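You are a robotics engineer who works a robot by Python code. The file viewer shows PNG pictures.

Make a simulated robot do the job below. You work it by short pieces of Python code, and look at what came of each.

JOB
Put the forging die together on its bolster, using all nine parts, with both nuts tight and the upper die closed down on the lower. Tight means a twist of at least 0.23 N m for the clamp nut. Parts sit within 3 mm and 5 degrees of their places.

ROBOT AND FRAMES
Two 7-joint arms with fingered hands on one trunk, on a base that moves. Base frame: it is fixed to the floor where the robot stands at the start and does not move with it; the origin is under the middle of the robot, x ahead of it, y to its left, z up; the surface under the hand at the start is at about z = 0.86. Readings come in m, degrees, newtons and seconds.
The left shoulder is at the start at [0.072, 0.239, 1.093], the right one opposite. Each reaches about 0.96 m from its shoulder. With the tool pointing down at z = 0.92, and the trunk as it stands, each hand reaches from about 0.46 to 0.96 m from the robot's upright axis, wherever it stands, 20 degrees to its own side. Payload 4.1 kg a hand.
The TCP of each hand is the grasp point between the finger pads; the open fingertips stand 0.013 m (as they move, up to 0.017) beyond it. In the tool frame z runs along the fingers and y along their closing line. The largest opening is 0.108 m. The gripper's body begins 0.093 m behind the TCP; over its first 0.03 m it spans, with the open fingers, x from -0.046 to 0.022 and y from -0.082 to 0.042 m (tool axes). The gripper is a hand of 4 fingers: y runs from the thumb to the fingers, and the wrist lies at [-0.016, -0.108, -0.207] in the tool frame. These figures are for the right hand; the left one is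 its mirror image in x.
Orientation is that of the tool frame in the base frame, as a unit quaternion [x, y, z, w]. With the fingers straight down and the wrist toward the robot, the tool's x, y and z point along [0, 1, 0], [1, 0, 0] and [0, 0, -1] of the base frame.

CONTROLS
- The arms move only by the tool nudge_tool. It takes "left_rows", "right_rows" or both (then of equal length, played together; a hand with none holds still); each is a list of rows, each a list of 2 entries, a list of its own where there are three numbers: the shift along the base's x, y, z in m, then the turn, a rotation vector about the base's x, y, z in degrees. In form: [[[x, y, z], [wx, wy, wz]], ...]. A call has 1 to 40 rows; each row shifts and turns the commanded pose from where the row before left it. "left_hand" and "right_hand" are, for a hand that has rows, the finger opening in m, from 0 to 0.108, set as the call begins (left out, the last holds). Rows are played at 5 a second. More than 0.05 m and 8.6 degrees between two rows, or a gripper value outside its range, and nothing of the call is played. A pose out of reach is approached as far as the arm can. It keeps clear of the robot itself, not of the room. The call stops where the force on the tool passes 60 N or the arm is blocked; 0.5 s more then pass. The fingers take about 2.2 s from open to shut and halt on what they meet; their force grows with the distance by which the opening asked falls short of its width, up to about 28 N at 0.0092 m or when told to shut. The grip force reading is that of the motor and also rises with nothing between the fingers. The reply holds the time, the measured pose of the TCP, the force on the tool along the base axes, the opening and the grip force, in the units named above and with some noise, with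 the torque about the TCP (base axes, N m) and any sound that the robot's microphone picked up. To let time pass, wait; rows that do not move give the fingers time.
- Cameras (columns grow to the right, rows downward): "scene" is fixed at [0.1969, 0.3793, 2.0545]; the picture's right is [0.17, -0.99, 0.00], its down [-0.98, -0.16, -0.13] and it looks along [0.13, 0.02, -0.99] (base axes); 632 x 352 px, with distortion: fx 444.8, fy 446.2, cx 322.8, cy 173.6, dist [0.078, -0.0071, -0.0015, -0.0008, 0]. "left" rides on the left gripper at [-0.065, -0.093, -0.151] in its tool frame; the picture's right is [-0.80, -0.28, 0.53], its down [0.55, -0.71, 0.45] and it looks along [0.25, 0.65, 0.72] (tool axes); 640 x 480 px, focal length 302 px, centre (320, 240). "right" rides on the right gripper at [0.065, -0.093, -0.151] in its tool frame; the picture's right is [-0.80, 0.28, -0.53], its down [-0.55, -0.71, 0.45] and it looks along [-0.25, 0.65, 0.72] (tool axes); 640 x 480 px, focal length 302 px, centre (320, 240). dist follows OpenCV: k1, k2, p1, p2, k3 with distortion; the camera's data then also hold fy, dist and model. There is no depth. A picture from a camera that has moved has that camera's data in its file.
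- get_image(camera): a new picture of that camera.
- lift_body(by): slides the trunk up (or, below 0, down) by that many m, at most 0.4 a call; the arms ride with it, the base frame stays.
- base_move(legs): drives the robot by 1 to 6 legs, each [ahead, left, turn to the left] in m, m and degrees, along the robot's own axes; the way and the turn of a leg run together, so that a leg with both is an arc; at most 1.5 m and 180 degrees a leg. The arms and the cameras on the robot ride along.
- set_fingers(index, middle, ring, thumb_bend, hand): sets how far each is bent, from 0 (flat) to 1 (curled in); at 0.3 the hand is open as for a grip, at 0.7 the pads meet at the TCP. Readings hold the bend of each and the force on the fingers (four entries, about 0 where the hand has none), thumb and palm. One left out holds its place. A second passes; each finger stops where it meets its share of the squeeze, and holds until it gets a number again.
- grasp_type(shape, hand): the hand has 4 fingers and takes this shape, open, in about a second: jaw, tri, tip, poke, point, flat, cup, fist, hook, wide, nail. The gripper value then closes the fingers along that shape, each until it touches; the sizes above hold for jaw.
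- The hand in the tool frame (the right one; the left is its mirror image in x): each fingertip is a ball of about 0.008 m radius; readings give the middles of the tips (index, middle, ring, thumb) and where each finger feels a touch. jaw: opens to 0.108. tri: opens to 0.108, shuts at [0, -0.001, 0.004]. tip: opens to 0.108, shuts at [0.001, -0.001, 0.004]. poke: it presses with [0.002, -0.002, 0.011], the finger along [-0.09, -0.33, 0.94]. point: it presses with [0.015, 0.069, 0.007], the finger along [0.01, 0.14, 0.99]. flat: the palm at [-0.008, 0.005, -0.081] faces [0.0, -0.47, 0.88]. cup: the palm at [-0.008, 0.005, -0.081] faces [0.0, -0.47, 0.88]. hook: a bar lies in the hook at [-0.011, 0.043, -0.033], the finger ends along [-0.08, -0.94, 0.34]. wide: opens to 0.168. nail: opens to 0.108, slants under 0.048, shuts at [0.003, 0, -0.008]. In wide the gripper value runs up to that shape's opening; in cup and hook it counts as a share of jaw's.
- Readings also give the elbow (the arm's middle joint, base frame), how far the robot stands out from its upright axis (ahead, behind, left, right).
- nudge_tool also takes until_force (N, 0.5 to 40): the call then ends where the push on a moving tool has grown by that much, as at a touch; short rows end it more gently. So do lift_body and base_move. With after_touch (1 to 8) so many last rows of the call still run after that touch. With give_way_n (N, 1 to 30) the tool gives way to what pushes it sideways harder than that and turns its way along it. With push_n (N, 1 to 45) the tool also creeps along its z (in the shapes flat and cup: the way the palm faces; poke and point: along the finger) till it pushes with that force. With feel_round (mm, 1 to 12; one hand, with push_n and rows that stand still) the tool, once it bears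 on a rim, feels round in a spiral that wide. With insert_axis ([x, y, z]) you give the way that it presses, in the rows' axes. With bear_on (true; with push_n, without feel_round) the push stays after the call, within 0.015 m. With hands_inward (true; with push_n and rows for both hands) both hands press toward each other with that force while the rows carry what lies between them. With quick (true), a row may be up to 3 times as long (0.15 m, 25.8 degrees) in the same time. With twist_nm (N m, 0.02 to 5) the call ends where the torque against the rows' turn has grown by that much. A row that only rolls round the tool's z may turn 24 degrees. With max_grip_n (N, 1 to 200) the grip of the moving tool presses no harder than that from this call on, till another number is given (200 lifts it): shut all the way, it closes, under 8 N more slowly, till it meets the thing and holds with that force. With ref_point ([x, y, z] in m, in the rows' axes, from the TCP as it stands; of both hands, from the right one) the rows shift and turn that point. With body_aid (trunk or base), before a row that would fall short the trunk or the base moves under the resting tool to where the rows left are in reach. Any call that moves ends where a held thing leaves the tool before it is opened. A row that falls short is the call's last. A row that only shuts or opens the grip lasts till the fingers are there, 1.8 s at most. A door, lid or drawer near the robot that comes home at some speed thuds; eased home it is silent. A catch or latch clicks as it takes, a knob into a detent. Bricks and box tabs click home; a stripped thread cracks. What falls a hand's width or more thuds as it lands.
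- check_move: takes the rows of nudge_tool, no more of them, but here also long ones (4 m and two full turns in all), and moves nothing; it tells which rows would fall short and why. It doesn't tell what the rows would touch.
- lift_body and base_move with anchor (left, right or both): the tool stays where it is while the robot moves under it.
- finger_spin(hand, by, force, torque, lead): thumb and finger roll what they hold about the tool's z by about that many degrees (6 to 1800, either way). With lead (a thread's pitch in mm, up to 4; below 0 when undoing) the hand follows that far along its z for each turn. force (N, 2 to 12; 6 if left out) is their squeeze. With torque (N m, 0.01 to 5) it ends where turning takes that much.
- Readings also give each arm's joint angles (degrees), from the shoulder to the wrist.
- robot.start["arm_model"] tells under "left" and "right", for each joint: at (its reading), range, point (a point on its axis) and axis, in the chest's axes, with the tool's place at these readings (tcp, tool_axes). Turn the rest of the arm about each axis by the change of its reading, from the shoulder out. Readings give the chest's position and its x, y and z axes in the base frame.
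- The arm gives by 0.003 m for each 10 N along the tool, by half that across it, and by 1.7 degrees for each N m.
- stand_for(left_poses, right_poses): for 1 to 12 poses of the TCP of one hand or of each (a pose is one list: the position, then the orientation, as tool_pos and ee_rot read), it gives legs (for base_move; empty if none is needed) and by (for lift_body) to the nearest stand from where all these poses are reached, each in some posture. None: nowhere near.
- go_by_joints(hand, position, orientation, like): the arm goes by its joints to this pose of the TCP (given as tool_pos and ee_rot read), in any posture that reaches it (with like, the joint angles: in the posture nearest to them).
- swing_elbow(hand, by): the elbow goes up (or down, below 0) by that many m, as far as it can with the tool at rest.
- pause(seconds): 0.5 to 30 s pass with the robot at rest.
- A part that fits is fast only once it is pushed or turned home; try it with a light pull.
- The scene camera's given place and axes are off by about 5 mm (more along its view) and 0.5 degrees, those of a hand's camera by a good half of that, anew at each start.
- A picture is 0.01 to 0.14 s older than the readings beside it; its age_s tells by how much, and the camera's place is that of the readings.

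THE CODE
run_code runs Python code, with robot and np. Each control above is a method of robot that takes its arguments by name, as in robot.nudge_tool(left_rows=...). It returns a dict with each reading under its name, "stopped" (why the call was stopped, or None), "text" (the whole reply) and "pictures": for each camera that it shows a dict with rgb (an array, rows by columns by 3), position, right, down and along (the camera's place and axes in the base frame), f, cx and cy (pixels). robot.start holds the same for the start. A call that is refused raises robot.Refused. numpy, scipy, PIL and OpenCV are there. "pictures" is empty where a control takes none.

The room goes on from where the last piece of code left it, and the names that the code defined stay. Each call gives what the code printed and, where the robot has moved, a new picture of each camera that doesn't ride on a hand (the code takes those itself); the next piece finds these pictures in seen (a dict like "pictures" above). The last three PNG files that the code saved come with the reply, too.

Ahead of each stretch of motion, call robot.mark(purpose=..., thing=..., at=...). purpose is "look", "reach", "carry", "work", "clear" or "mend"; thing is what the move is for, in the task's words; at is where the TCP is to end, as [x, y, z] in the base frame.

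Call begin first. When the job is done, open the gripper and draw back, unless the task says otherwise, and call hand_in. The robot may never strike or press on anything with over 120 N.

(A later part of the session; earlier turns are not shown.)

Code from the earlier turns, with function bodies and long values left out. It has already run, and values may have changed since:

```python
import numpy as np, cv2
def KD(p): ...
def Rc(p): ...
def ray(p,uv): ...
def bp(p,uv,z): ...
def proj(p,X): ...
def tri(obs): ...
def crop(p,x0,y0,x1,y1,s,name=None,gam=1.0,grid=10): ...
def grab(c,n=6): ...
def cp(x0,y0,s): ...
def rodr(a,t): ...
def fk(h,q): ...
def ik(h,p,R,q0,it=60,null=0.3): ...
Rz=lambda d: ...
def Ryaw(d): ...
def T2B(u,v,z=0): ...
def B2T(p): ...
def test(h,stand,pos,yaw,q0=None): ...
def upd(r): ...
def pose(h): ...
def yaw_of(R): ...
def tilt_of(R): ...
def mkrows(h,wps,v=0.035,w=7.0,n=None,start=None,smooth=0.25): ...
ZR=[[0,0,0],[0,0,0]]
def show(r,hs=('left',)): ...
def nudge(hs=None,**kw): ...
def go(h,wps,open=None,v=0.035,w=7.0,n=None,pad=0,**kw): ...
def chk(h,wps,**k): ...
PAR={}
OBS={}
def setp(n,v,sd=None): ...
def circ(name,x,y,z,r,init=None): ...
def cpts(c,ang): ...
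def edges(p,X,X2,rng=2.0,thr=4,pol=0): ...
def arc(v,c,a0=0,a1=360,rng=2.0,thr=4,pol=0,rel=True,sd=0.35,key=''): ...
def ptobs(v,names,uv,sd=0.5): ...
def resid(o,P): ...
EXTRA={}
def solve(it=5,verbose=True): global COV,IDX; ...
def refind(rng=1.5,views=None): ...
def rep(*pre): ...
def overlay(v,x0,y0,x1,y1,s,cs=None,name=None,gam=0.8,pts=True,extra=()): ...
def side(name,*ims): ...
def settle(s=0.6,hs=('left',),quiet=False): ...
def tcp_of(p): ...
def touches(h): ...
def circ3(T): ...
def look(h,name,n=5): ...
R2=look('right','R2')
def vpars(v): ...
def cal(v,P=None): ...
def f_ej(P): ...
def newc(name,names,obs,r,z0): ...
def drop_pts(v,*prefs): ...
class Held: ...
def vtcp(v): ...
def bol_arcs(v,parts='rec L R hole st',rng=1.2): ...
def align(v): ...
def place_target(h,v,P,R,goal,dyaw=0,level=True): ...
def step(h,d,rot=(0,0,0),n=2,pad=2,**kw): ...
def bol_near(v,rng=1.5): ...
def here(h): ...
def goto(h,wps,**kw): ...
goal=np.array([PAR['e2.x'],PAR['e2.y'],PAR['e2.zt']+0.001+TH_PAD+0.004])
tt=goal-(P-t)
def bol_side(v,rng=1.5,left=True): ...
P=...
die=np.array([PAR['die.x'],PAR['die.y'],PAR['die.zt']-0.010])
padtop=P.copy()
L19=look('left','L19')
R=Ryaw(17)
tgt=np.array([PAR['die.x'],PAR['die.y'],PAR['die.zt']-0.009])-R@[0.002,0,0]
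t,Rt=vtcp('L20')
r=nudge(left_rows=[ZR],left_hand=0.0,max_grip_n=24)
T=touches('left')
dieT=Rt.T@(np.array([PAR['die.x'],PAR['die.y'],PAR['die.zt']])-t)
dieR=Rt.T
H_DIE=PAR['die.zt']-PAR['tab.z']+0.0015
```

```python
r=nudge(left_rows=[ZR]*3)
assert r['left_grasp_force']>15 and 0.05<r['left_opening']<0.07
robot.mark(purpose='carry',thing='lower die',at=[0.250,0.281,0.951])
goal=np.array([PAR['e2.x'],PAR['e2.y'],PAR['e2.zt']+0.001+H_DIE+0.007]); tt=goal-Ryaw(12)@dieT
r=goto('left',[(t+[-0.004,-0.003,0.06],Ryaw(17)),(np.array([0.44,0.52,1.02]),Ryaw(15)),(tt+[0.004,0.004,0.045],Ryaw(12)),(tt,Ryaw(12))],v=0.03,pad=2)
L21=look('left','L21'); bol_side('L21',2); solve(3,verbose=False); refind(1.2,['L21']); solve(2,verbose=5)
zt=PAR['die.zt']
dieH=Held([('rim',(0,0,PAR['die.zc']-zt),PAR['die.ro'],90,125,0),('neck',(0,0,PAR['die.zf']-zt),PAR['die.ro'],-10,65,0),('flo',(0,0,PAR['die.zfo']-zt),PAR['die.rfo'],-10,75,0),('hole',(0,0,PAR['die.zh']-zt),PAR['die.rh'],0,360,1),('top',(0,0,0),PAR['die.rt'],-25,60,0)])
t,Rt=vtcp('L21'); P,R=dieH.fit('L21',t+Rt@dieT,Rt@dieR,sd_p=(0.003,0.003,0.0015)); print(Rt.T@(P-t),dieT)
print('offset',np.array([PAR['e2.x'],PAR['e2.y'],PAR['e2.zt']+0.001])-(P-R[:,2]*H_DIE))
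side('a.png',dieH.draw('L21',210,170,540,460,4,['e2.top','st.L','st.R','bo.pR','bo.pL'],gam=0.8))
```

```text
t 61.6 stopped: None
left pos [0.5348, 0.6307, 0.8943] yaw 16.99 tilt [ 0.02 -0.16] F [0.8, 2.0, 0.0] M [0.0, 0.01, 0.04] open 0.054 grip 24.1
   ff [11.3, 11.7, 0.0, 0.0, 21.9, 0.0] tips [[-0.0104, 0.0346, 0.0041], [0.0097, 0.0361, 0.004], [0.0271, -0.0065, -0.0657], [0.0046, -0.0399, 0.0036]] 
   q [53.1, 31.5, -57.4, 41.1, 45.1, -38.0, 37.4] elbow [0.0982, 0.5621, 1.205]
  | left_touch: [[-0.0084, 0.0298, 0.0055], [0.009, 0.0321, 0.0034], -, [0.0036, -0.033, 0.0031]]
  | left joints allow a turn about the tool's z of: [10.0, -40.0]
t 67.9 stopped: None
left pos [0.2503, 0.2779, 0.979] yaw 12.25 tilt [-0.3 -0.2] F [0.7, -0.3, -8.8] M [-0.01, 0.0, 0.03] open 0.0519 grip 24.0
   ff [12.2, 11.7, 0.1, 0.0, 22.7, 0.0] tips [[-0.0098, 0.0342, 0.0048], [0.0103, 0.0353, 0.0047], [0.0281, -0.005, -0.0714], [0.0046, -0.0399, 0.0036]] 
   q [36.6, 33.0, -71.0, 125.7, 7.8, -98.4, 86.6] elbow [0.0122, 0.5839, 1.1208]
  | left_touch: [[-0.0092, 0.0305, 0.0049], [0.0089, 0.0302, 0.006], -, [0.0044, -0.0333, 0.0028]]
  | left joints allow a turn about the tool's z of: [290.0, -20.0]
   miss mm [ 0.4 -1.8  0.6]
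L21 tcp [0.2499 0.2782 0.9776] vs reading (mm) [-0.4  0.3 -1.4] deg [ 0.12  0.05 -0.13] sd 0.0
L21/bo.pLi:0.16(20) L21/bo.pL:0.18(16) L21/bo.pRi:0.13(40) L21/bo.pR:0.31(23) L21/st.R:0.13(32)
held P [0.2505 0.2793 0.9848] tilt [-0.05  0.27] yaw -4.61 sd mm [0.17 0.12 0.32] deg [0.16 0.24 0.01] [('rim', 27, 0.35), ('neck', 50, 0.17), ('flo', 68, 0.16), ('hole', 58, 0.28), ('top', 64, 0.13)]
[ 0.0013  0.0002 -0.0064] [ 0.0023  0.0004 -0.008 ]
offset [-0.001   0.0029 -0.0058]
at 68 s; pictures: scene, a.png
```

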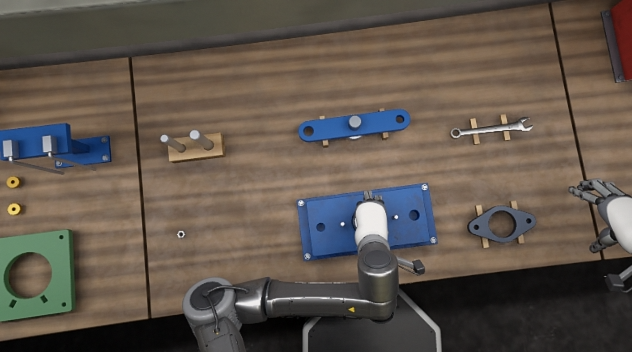

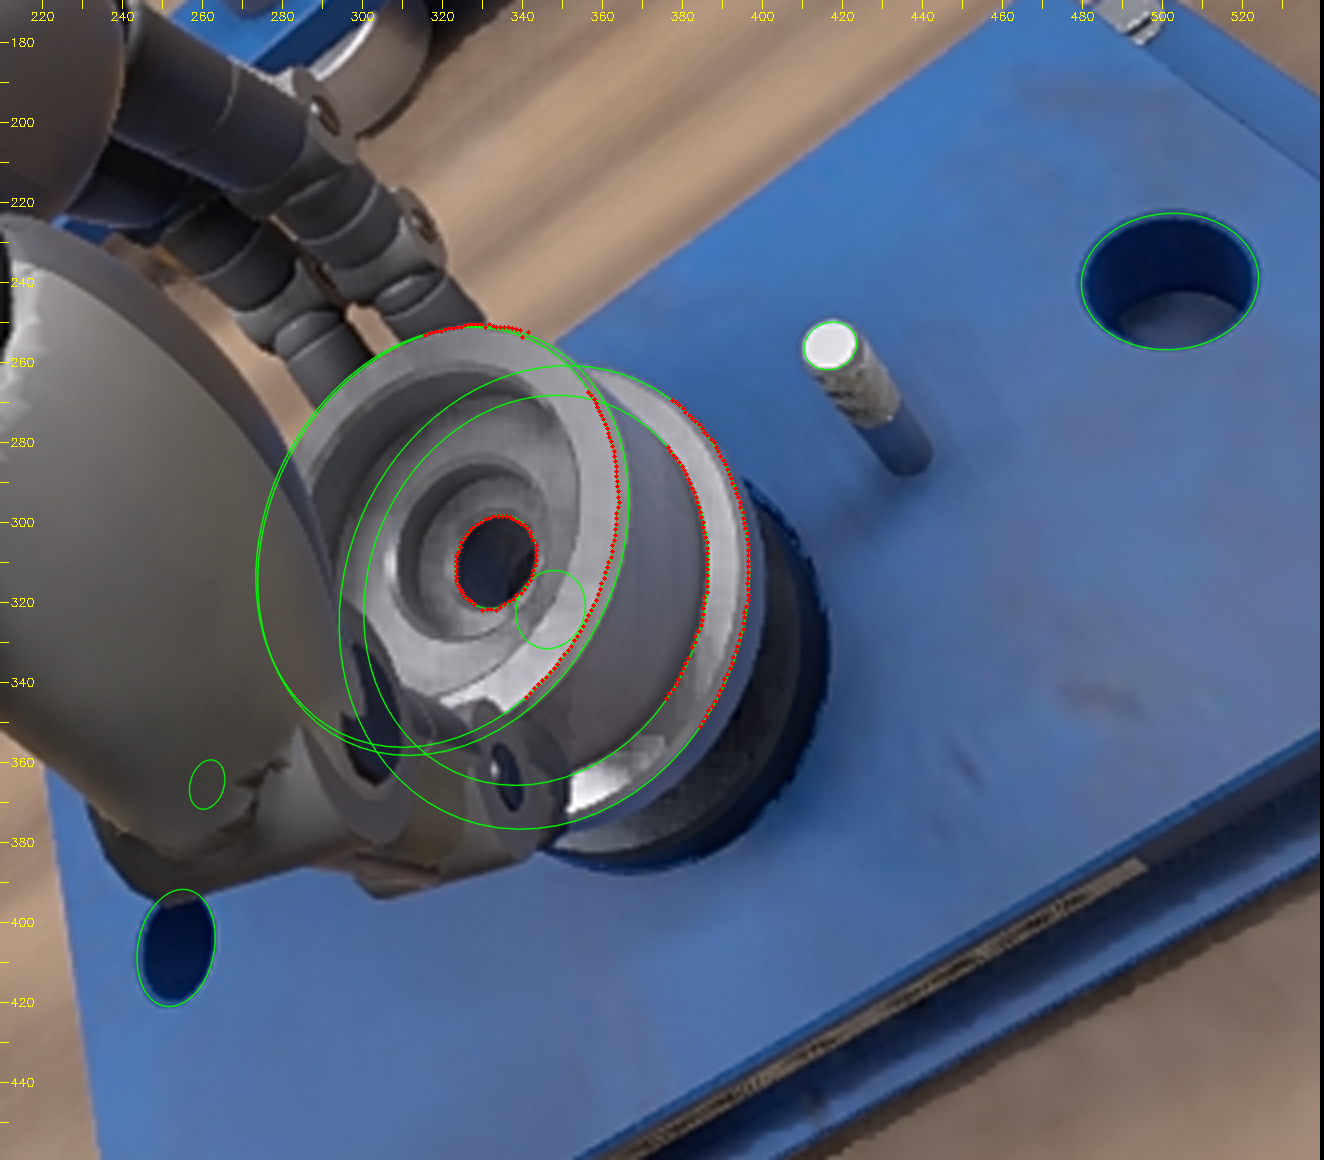

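```python
dieT=Rt.T@(P-t); dieR=Rt.T@R
rows=[[[-0.0003,0.0016,-0.001],[0,0,0]]]*2+[[[0,0,-0.003],[0,0,0]]]*7+[[[0,0,-0.0015],[0,0,0]]]*6
r=nudge(left_rows=rows,until_force=7)
L22=look('left','L22'); bol_side('L22',2); solve(3,verbose=False); refind(1.2,['L22']); solve(2,verbose=5)
t,Rt=vtcp('L22'); P,R=dieH.fit('L22',t+Rt@dieT,Rt@dieR,sd_p=(0.002,0.002,0.001))
print('bottom',P-R[:,2]*H_DIE,'pad top',padtop,'centre',PAR['bo.x'],PAR['bo.y'])
side('a.png',dieH.draw('L22',210,170,540,460,4,['e2.top','st.L','st.R','bo.pR','bo.pL'],gam=0.8))
```

```text
t 71.2 stopped: stopped in row 14 (left hand): the force on the tool changed by as much as was asked; the commanded pose now lies on the row's line, as far along as the tool got
left pos [0.2489, 0.2823, 0.954] yaw 12.18 tilt [-0.07 -0.09] F [-0.2, -1.3, -6.5] M [-0.01, -0.1, -0.02] open 0.052 grip 23.2
   ff [14.4, 13.1, 0.1, 0.0, 23.5, 0.1] tips [[-0.0098, 0.0342, 0.0048], [0.0088, 0.0348, 0.0047], [0.0281, -0.005, -0.0714], [0.0046, -0.0399, 0.0036]] 
   q [34.9, 33.6, -72.5, 123.1, 5.5, -94.6, 87.0] elbow [-0.0008, 0.5811, 1.112]
  | left_touch: [[-0.0088, 0.0301, 0.0049], [0.0073, 0.0313, 0.0044], -, [0.004, -0.0343, 0.003]]
  | left joints allow a turn about the tool's z of: [90.0, -30.0]
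  | stopped in row 14 (left hand): the force on the tool changed by as much as was asked; the commanded pose now lies on the row's line, as far along as the tool got
L22 tcp [0.2494 0.2832 0.954 ] vs reading (mm) [ 0.5  0.9 -0. ] deg [ 0.02  0.01 -0.03] sd 0.0
L22/bo.pLi:0.11(27) L22/bo.pL:0.17(14) L22/bo.pRi:0.14(43) L22/bo.pR:0.38(25) L22/st.R:0.16(36)
held P [0.2493 0.2839 0.9599] tilt [-0.64 -0.01] yaw -4.64 sd mm [0.17 0.11 0.31] deg [0.16 0.24 0.01] [('rim', 27, 0.43), ('neck', 51, 0.15), ('flo', 68, 0.21), ('hole', 56, 0.29), ('top', 64, 0.12)]
bottom [0.2498 0.2839 0.9205] pad top [0.2493 0.2822 0.9202] centre 0.2500483265405797 0.2820805481739201
at 71 s; pictures: scene, a.png
```

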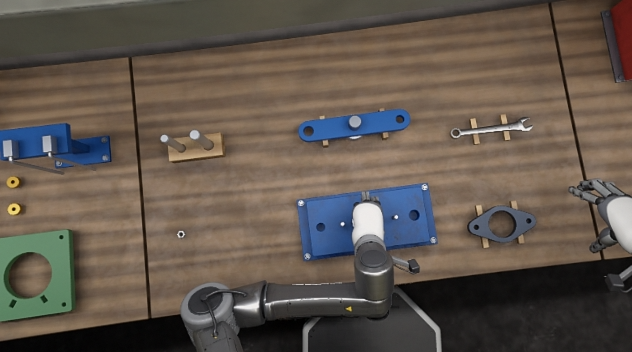

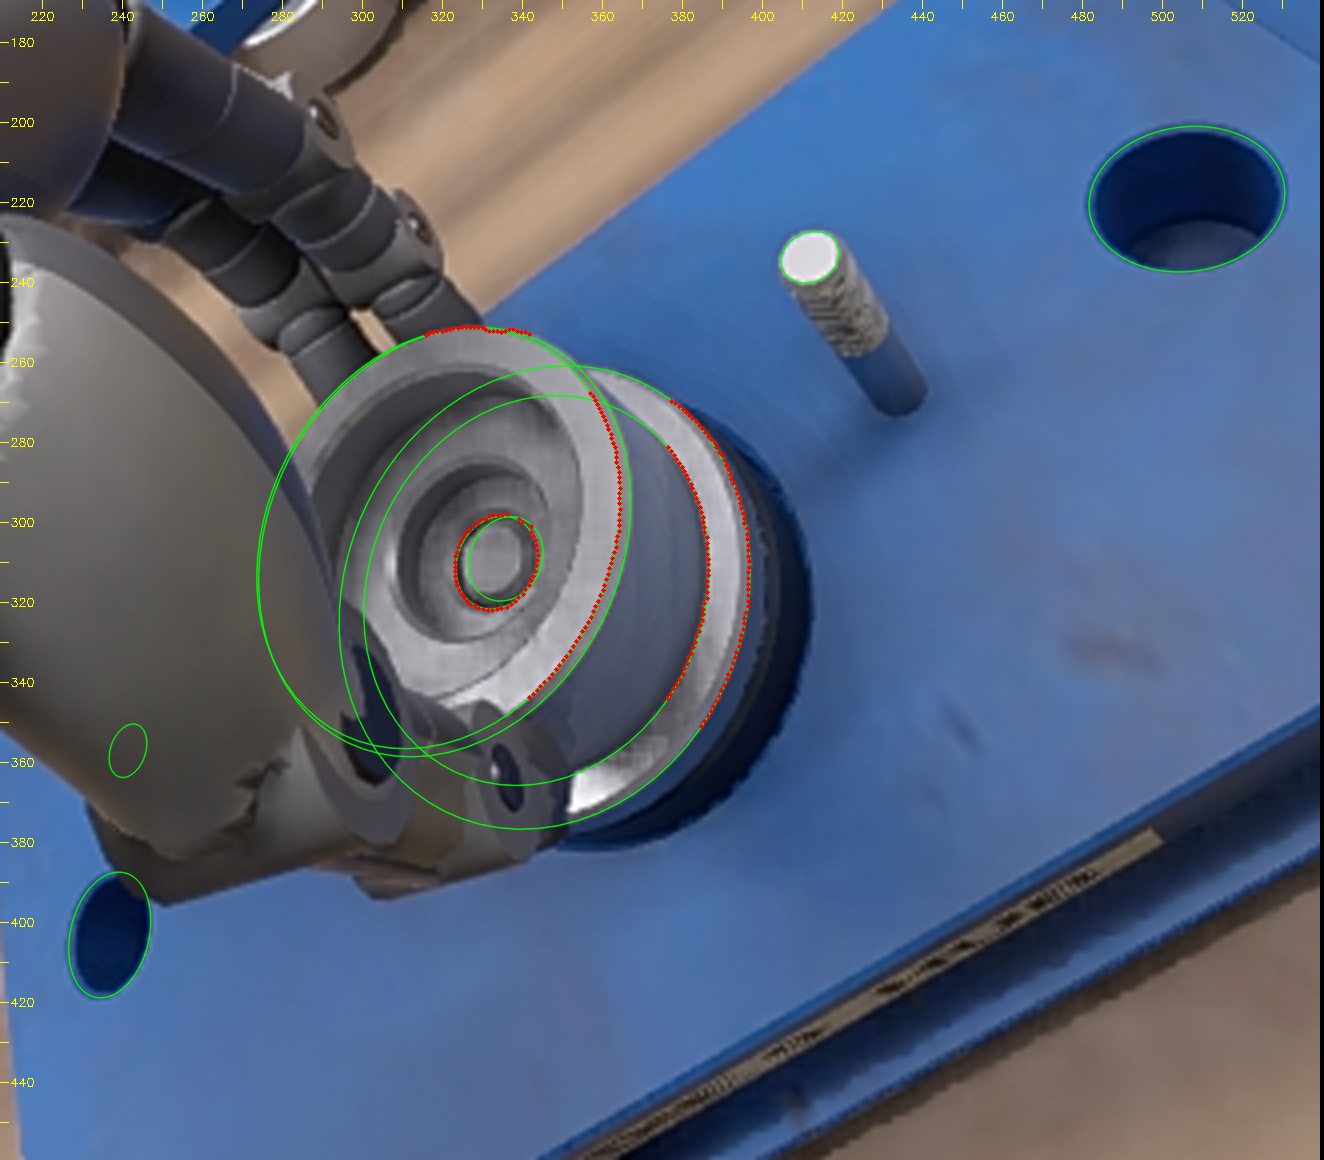

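```python
r=step('left',[0.0003,-0.0016,-0.0005],n=2,pad=1)
L23=look('left','L23'); bol_side('L23',2); solve(3,verbose=False); refind(1.2,['L23']); solve(2,verbose=5)
t,Rt=vtcp('L23'); P,R=dieH.fit('L23',t+Rt@dieT,Rt@dieR,sd_p=(0.002,0.002,0.001))
print('bottom',P-R[:,2]*H_DIE,'centre',PAR['bo.x'],PAR['bo.y'])
rep('ri.')
```

```text
t 72.3 stopped: None
left pos [0.2498, 0.2816, 0.9546] yaw 12.34 tilt [-0.3 -0.2] F [0.5, 0.6, -6.9] M [0.0, -0.05, 0.02] open 0.0521 grip 24.1
   ff [13.4, 12.1, 0.1, 0.0, 23.1, 0.1] tips [[-0.009, 0.0342, 0.0038], [0.01, 0.0353, 0.0053], [0.0281, -0.005, -0.0714], [0.0046, -0.0399, 0.0036]] 
   q [34.9, 33.4, -72.5, 123.1, 5.4, -94.8, 87.0] elbow [-0.0002, 0.5813, 1.1136]
  | left_touch: [[-0.0078, 0.0303, 0.0033], [0.0086, 0.03, 0.0048], -, [0.0039, -0.0341, 0.003]]
  | left joints allow a turn about the tool's z of: [90.0, -30.0]
L23 tcp [0.248  0.2818 0.9534] vs reading (mm) [-1.8  0.2 -1.2] deg [ 0.13 -0.14 -0.13] sd 0.0
L23/bo.pLi:0.16(28) L23/bo.pL:0.20(15) L23/bo.pRi:0.11(43) L23/bo.pR:0.35(25) L23/st.R:0.11(36)
held P [0.249  0.2834 0.9599] tilt [-0.62  0.02] yaw -4.60 sd mm [0.16 0.11 0.31] deg [0.16 0.24 0.01] [('rim', 27, 0.4), ('neck', 51, 0.21), ('flo', 68, 0.23), ('hole', 54, 0.36), ('top', 64, 0.13)]
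bottom [0.2494 0.2834 0.9205] centre 0.25006175825265853 0.2820462162065787
ri.x=0.3008(0.9)  ri.y=-0.0585(0.9)  ri.z=0.8885(2.3)  ri.r=0.0345(0.2)  ri.Lx=0.2817(0.9)  ri.Ly=0.0048(0.9)  ri.rh=0.0063(0.1)  ri.Rx=0.3200(1.0)  ri.Ry=-0.1218(1.0)
at 72 s; pictures: scene
```

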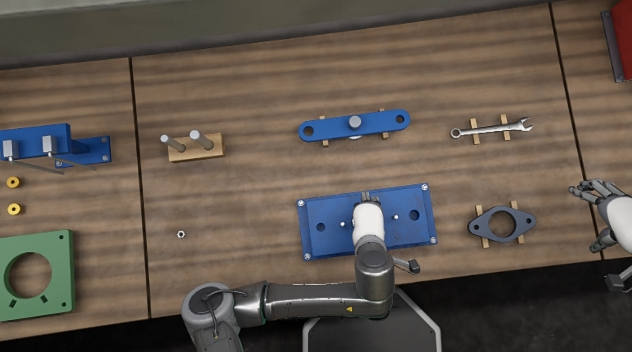

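```python
r=step('left',[0.0007,-0.0014,0],n=1,pad=1)
L24=look('left','L24'); bol_side('L24',2); solve(3,verbose=False); refind(1.2,['L24']); solve(2,verbose=5)
t,Rt=vtcp('L24'); P,R=dieH.fit('L24',t+Rt@dieT,Rt@dieR,sd_p=(0.002,0.002,0.001))
print('bottom',P-R[:,2]*H_DIE,'centre',PAR['bo.x'],PAR['bo.y'])
side('a.png',crop(R2,50,245,240,400,8,None,0.7))
```

```text
t 73.2 stopped: None
left pos [0.2506, 0.2812, 0.953] yaw 12.34 tilt [-0.3 -0.2] F [-1.4, 0.8, -4.8] M [0.02, 0.0, 0.03] open 0.0522 grip 24.0
   ff [12.8, 12.5, 0.1, 0.0, 23.9, 0.1] tips [[-0.01, 0.0338, 0.0041], [0.0089, 0.0352, 0.0032], [0.0281, -0.005, -0.0714], [0.0046, -0.0399, 0.0036]] 
   q [35.0, 33.1, -72.5, 122.7, 5.5, -94.8, 87.0] elbow [0.0003, 0.5779, 1.1147]
  | left_touch: [[-0.0081, 0.0306, 0.0042], [0.0077, 0.0309, 0.0038], -, [0.004, -0.0341, 0.003]]
  | left joints allow a turn about the tool's z of: [90.0, -30.0]
L24 tcp [0.2494 0.2799 0.9528] vs reading (mm) [-1.2 -1.3 -0.2] deg [ 0.24 -0.07 -0.09] sd 0.0
L24/bo.pLi:0.23(28) L24/bo.pL:0.16(17) L24/bo.pRi:0.13(44) L24/bo.pR:0.33(25) L24/st.R:0.14(36)
held P [0.2499 0.2816 0.9601] tilt [-0.44 -0.12] yaw -4.55 sd mm [0.17 0.12 0.32] deg [0.16 0.24 0.01] [('rim', 27, 0.34), ('neck', 51, 0.17), ('flo', 68, 0.27), ('hole', 53, 0.31), ('top', 64, 0.13)]
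bottom [0.2502 0.2817 0.9207] centre 0.2499535889550564 0.2819708974314241
at 73 s; pictures: scene, a.png
```

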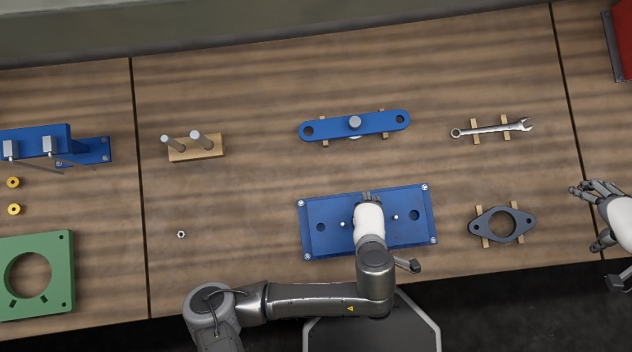

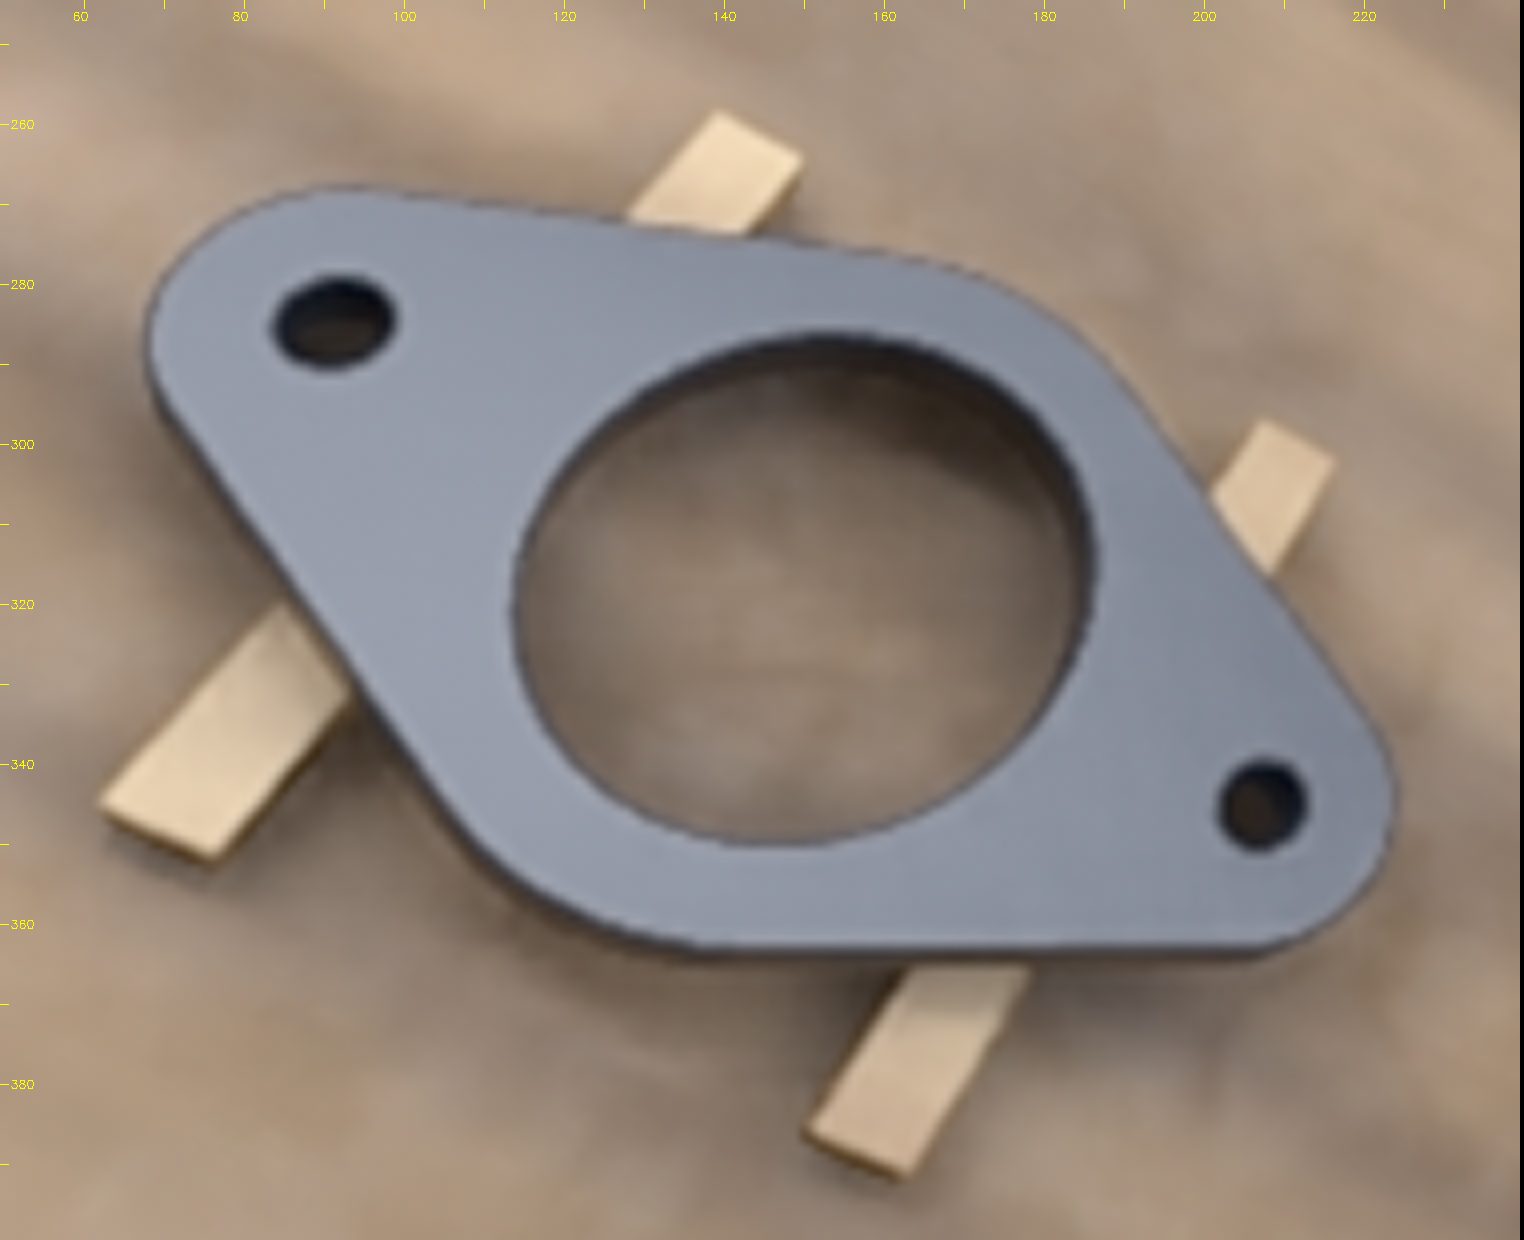

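```python
dietop=P.copy()
p=cal('R2'); E=cp(50,245,8); c0=np.array([PAR['ri.x'],PAR['ri.y'],PAR['ri.z']])
for uv in [(1000,278),(1060,318),(560,905),(500,860),(640,938)]: print(np.linalg.norm(bp(p,E(*uv),PAR['ri.z'])-c0))
N0=cp(150,200,9); n1=bp(cal('S0'),N0(279,309),0.873); n2=bp(cal('S0'),N0(399,883),0.873); print(n1,n2)
pl,Rl=here('left'); pr,Rr=here('right')
robot.mark(purpose='clear',thing='lower die',at=(pl+[0,0,0.05]).round(3).tolist())
r=nudge(left_rows=[ZR]*2,left_hand=0.088)
rl=mkrows('left',[(pl+[0,0,0.055],Ryaw(12)),(np.array([0.17,0.62,0.99]),Ryaw(10)),(np.array([n1[0],n1[1],0.925]),Ryaw(9.5))],start=(pl,Rl))
rrw=mkrows('right',[(c0+[0,0,0.055],Ryaw(16.8))],start=(pr,Rr),n=len(rl))
print(robot.check_move(left_rows=rl,right_rows=rrw)['text'])
robot.mark(purpose='reach',thing='clamp ring',at=(c0+[0,0,-0.003]).round(3).tolist())
r=nudge(left_rows=rl+[ZR],right_rows=rrw+[ZR])
r=upd(robot.grasp_type(shape='tri',hand='right')); show(r,('right',))
R3=look('right','R3'); L25=look('left','L25'); S5=look('scene','S5',8)
overlay('R3',100,150,460,480,4,name='a.png',cs=['ri.c','ri.L','ri.R']); overlay('L25',260,230,480,420,5,name='b.png',cs=[])
```

```text
0.04778541672135719
0.04700026464067032
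0.046652799998890354
0.04625665004721505
0.04687030375513019
[0.1392 0.753  0.873 ] [-0.0118  0.6854  0.873 ]
t 75.3 stopped: None
left pos [0.2505, 0.281, 0.9532] yaw 12.34 tilt [-0.3 -0.2] F [-0.2, 0.4, -0.3] M [-0.03, -0.03, -0.03] open 0.0884 grip 0.1
   ff [0.1, 0.0, 0.1, 0.0, 0.1, 0.1] tips [[-0.0086, 0.0523, 0.0038], [0.0084, 0.0521, 0.0034], [0.0271, -0.0078, -0.0596], [0.0056, -0.0521, 0.0031]] 
   q [35.0, 33.1, -72.3, 122.7, 5.6, -94.8, 86.8] elbow [0.0003, 0.5779, 1.1147]
  | left joints allow a turn about the tool's z of: [90.0, -30.0]
every row is in reach
left fingertips at the last pose, as now bent (base frame): [[0.193, 0.752, 0.921], [0.19, 0.77, 0.921], [0.127, 0.778, 0.985], [0.087, 0.75, 0.922]]
right fingertips at the last pose, as now bent (base frame): [[0.356, -0.031, 0.939], [0.362, -0.049, 0.939], [0.368, -0.066, 0.943], [0.244, -0.082, 0.941]]
t 80.4 stopped: None
left pos [0.1402, 0.7526, 0.9243] yaw 9.41 tilt [ 0.03 -0.32] F [0.9, 0.2, -0.8] M [-0.01, 0.02, 0.0] open 0.0884 grip 0.1
   ff [0.1, 0.1, 0.1, 0.1, 0.0, 0.0] tips [[-0.009, 0.0507, 0.0036], [0.0084, 0.0521, 0.0034], [0.0271, -0.0078, -0.0596], [0.0056, -0.0521, 0.0031]] 
   q [1.4, 87.7, -49.4, 106.2, 15.3, -18.4, 74.1] elbow [-0.2452, 0.7628, 1.3367]
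right pos [0.3008, -0.0558, 0.9433] yaw 16.74 tilt [ 0.02 -0.16] F [-1.0, 0.4, 0.2] M [-0.02, 0.0, -0.01] open 0.1078 grip 0.1
   ff [0.0, 0.0, 0.0, 0.0, 0.0, 0.1] tips [[0.0088, 0.0609, 0.0044], [-0.0105, 0.0622, 0.003], [-0.0274, 0.0622, -0.0004], [-0.0069, -0.0608, 0.0015]] 
   q [38.6, 72.2, -63.7, 120.5, -148.8, 53.9, -112.9] elbow [0.1044, -0.3922, 1.2957]
  | left joints allow a turn about the tool's z of: [360.0, -140.0]
  | right joints allow a turn about the tool's z of: [360.0, -30.0]
t 81.3 stopped: None
right pos [0.3009, -0.0563, 0.9438] yaw 16.74 tilt [ 0.02 -0.16] F [-0.1, 0.2, -0.2] M [0.01, 0.0, 0.0] open 0.1054 grip 0.0
   ff [0.0, 0.0, 0.0, 0.1, 0.1, 0.1] tips [[0.0094, 0.0609, 0.0037], [-0.0105, 0.0622, 0.003], [-0.0271, -0.0079, -0.0556], [-0.0069, -0.0608, 0.0015]] 
   q [38.6, 72.3, -63.6, 120.6, -148.7, 53.9, -112.9] elbow [0.1065, -0.3939, 1.2936]
R3 tcp [ 0.3005 -0.0568  0.9453] vs reading (mm) [-0.4 -0.5  1.5] deg [ 0.07 -0.03 -0.01] sd 0.0
L25 tcp [0.1386 0.7539 0.9243] vs reading (mm) [-1.7  1.4 -0.1] deg [ 0.16 -0.06 -0.21] sd 0.0
at 81 s; pictures: scene, a.png, b.png
```

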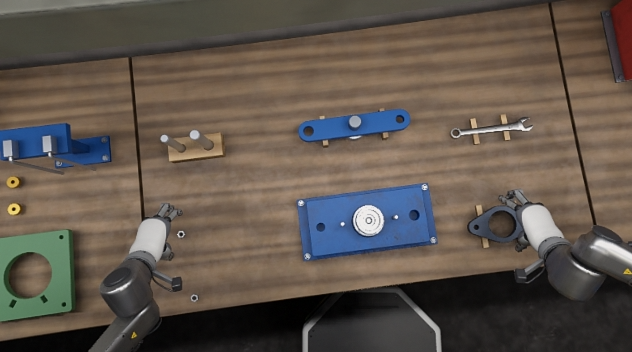

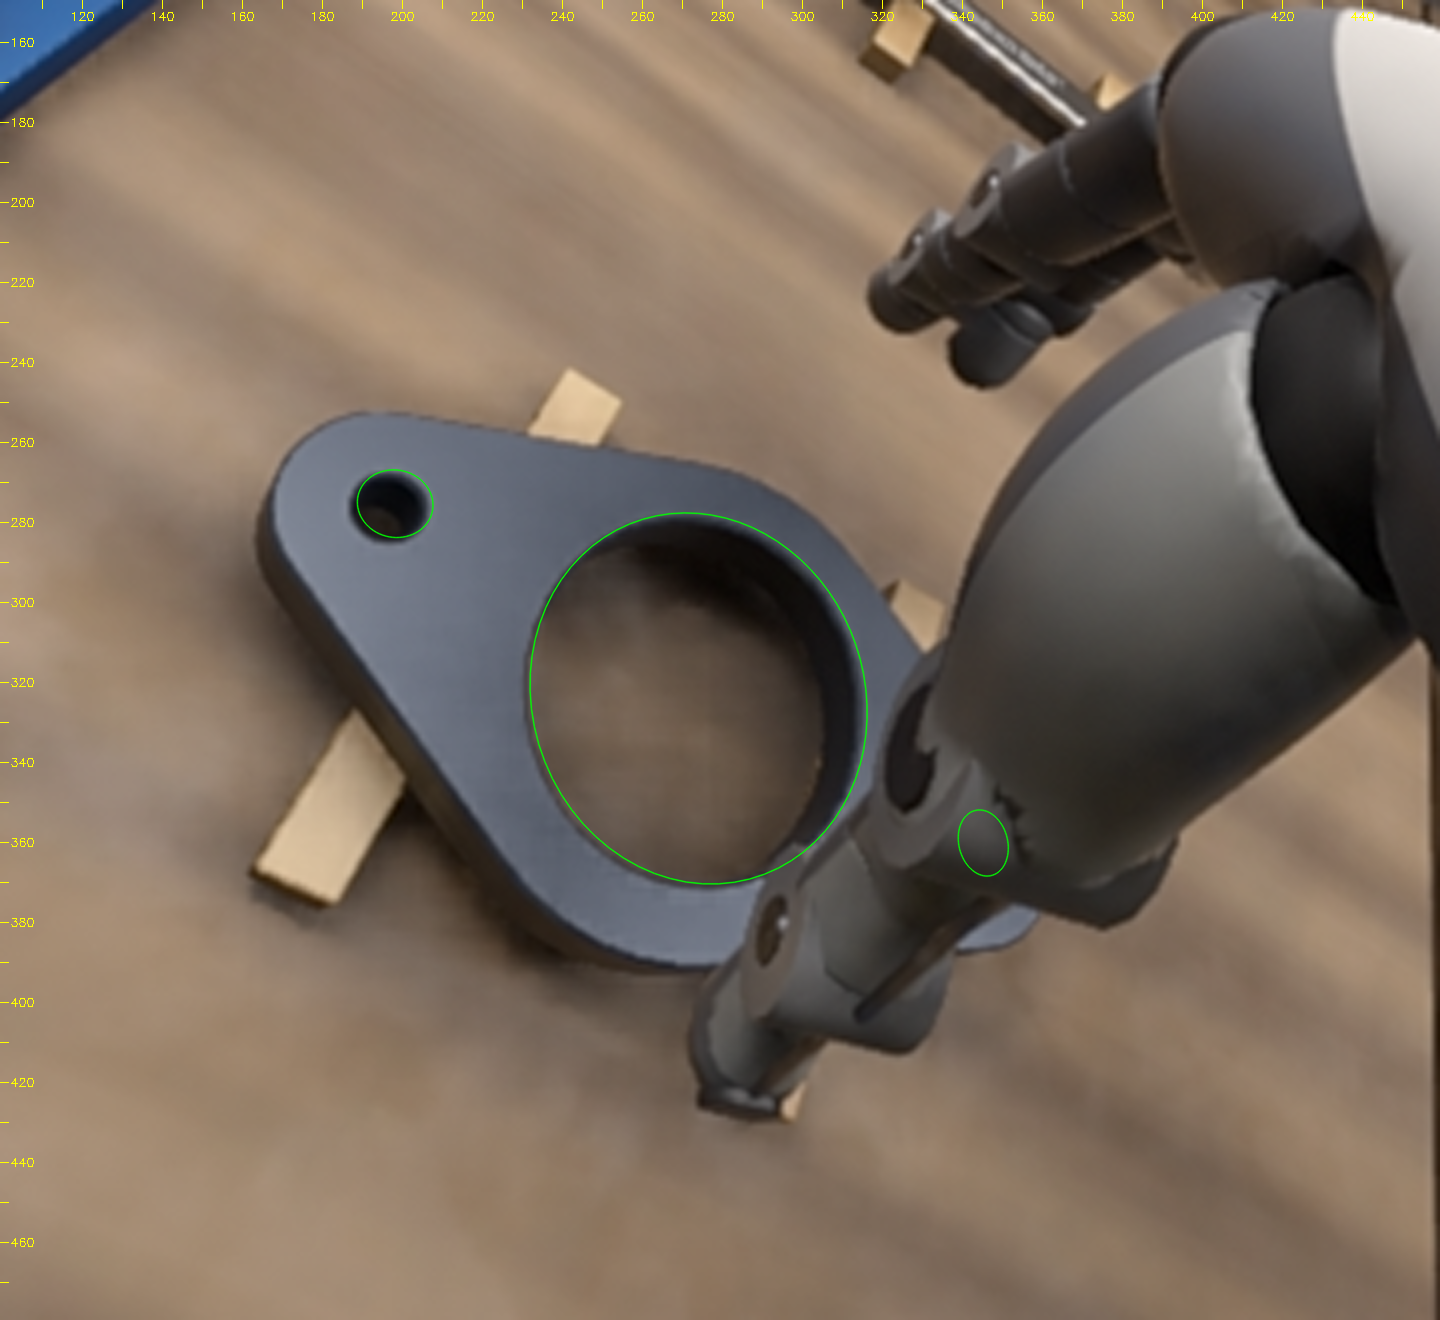

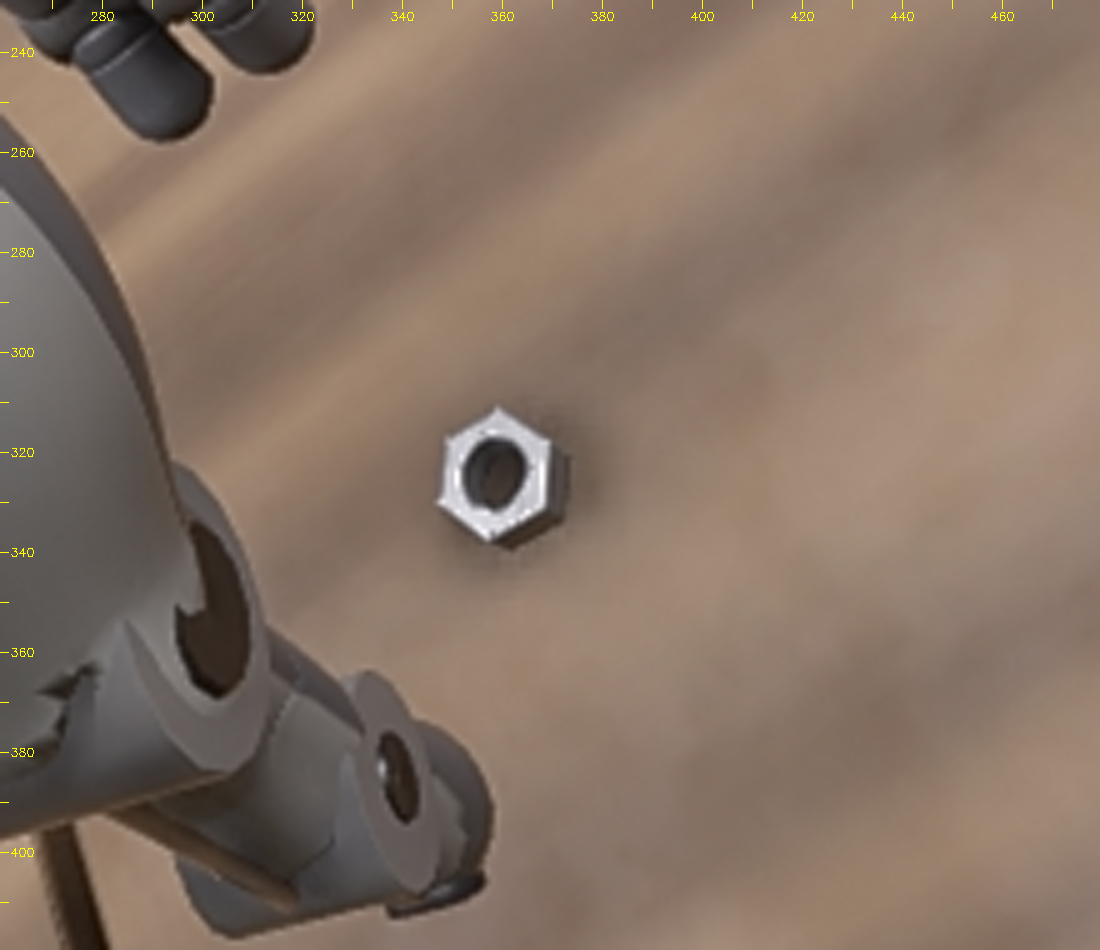

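```python
circ('ri.cb','ri.x','ri.y','ri.zb','ri.rb',(0,0,PAR['ri.z']-0.012,0.0337))
circ('ri.out','ri.x','ri.y','ri.z','ri.ro',(0,0,0,0.047))
EXTRA['ric']=(lambda P:np.array([(P['ri.r']-P['ri.rb']-0.0007)/0.0003]),['ri.r','ri.rb'])
arc('R3','ri.c',-150,120,2.5,pol=1); arc('R3','ri.L',0,360,2,pol=1)
solve(3,verbose=False); refind(1.2,['R3'])
arc('R3','ri.cb',140,220,3,pol=-1); arc('R2','ri.cb',150,230,2,pol=-1); arc('R3','ri.out',180,215,2,rel=False,pol=-1); arc('R2','ri.out',180,215,2,rel=False,pol=-1)
solve(3,verbose=False); refind(1.2,['R3','R2']); solve(2,verbose=6); rep('ri.','right','R3','R2')
side('a.png',overlay('R3',150,230,360,410,7,['ri.c','ri.L','ri.R','ri.cb','ri.out'],gam=0.55))
overlay('R3',0,0,640,480,2,name='b.png')
```

```text
R3/ri.c:0.17(67) R3/ri.L:0.19(44) R3/ri.cb:0.14(18) R2/ri.cb:0.20(17) R3/ri.out:0.13(29) R2/ri.out:0.12(18)
ri.x=0.3006(0.9)  ri.y=-0.0587(0.9)  ri.z=0.8884(2.1)  ri.r=0.0346(0.1)  ri.Lx=0.2816(0.9)  ri.Ly=0.0047(0.8)  ri.rh=0.0064(0.1)  ri.Rx=0.3198(0.9)  ri.Ry=-0.1221(0.9)  ri.zb=0.8739(2.2)  ri.rb=0.0339(0.3)  ri.ro=0.0462(0.2)
right.t0=0.0032(1.4)  right.r0=-0.0017(2.6)  right.t1=0.0029(1.6)  right.r1=0.0029(2.4)  right.t2=-0.0020(1.6)  right.r2=-0.0004(1.7)
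R3.t0=0.0001(0.4)  R3.r0=0.0002(1.0)  R3.t1=-0.0001(0.3)  R3.r1=0.0002(1.0)  R3.t2=0.0001(0.4)  R3.r2=-0.0002(1.0)
R2.t0=-0.0002(0.4)  R2.r0=-0.0006(0.9)  R2.t1=0.0003(0.4)  R2.r1=-0.0006(0.9)  R2.t2=-0.0003(0.4)  R2.r2=0.0001(0.9)
at 81 s; pictures: a.png, b.png
```

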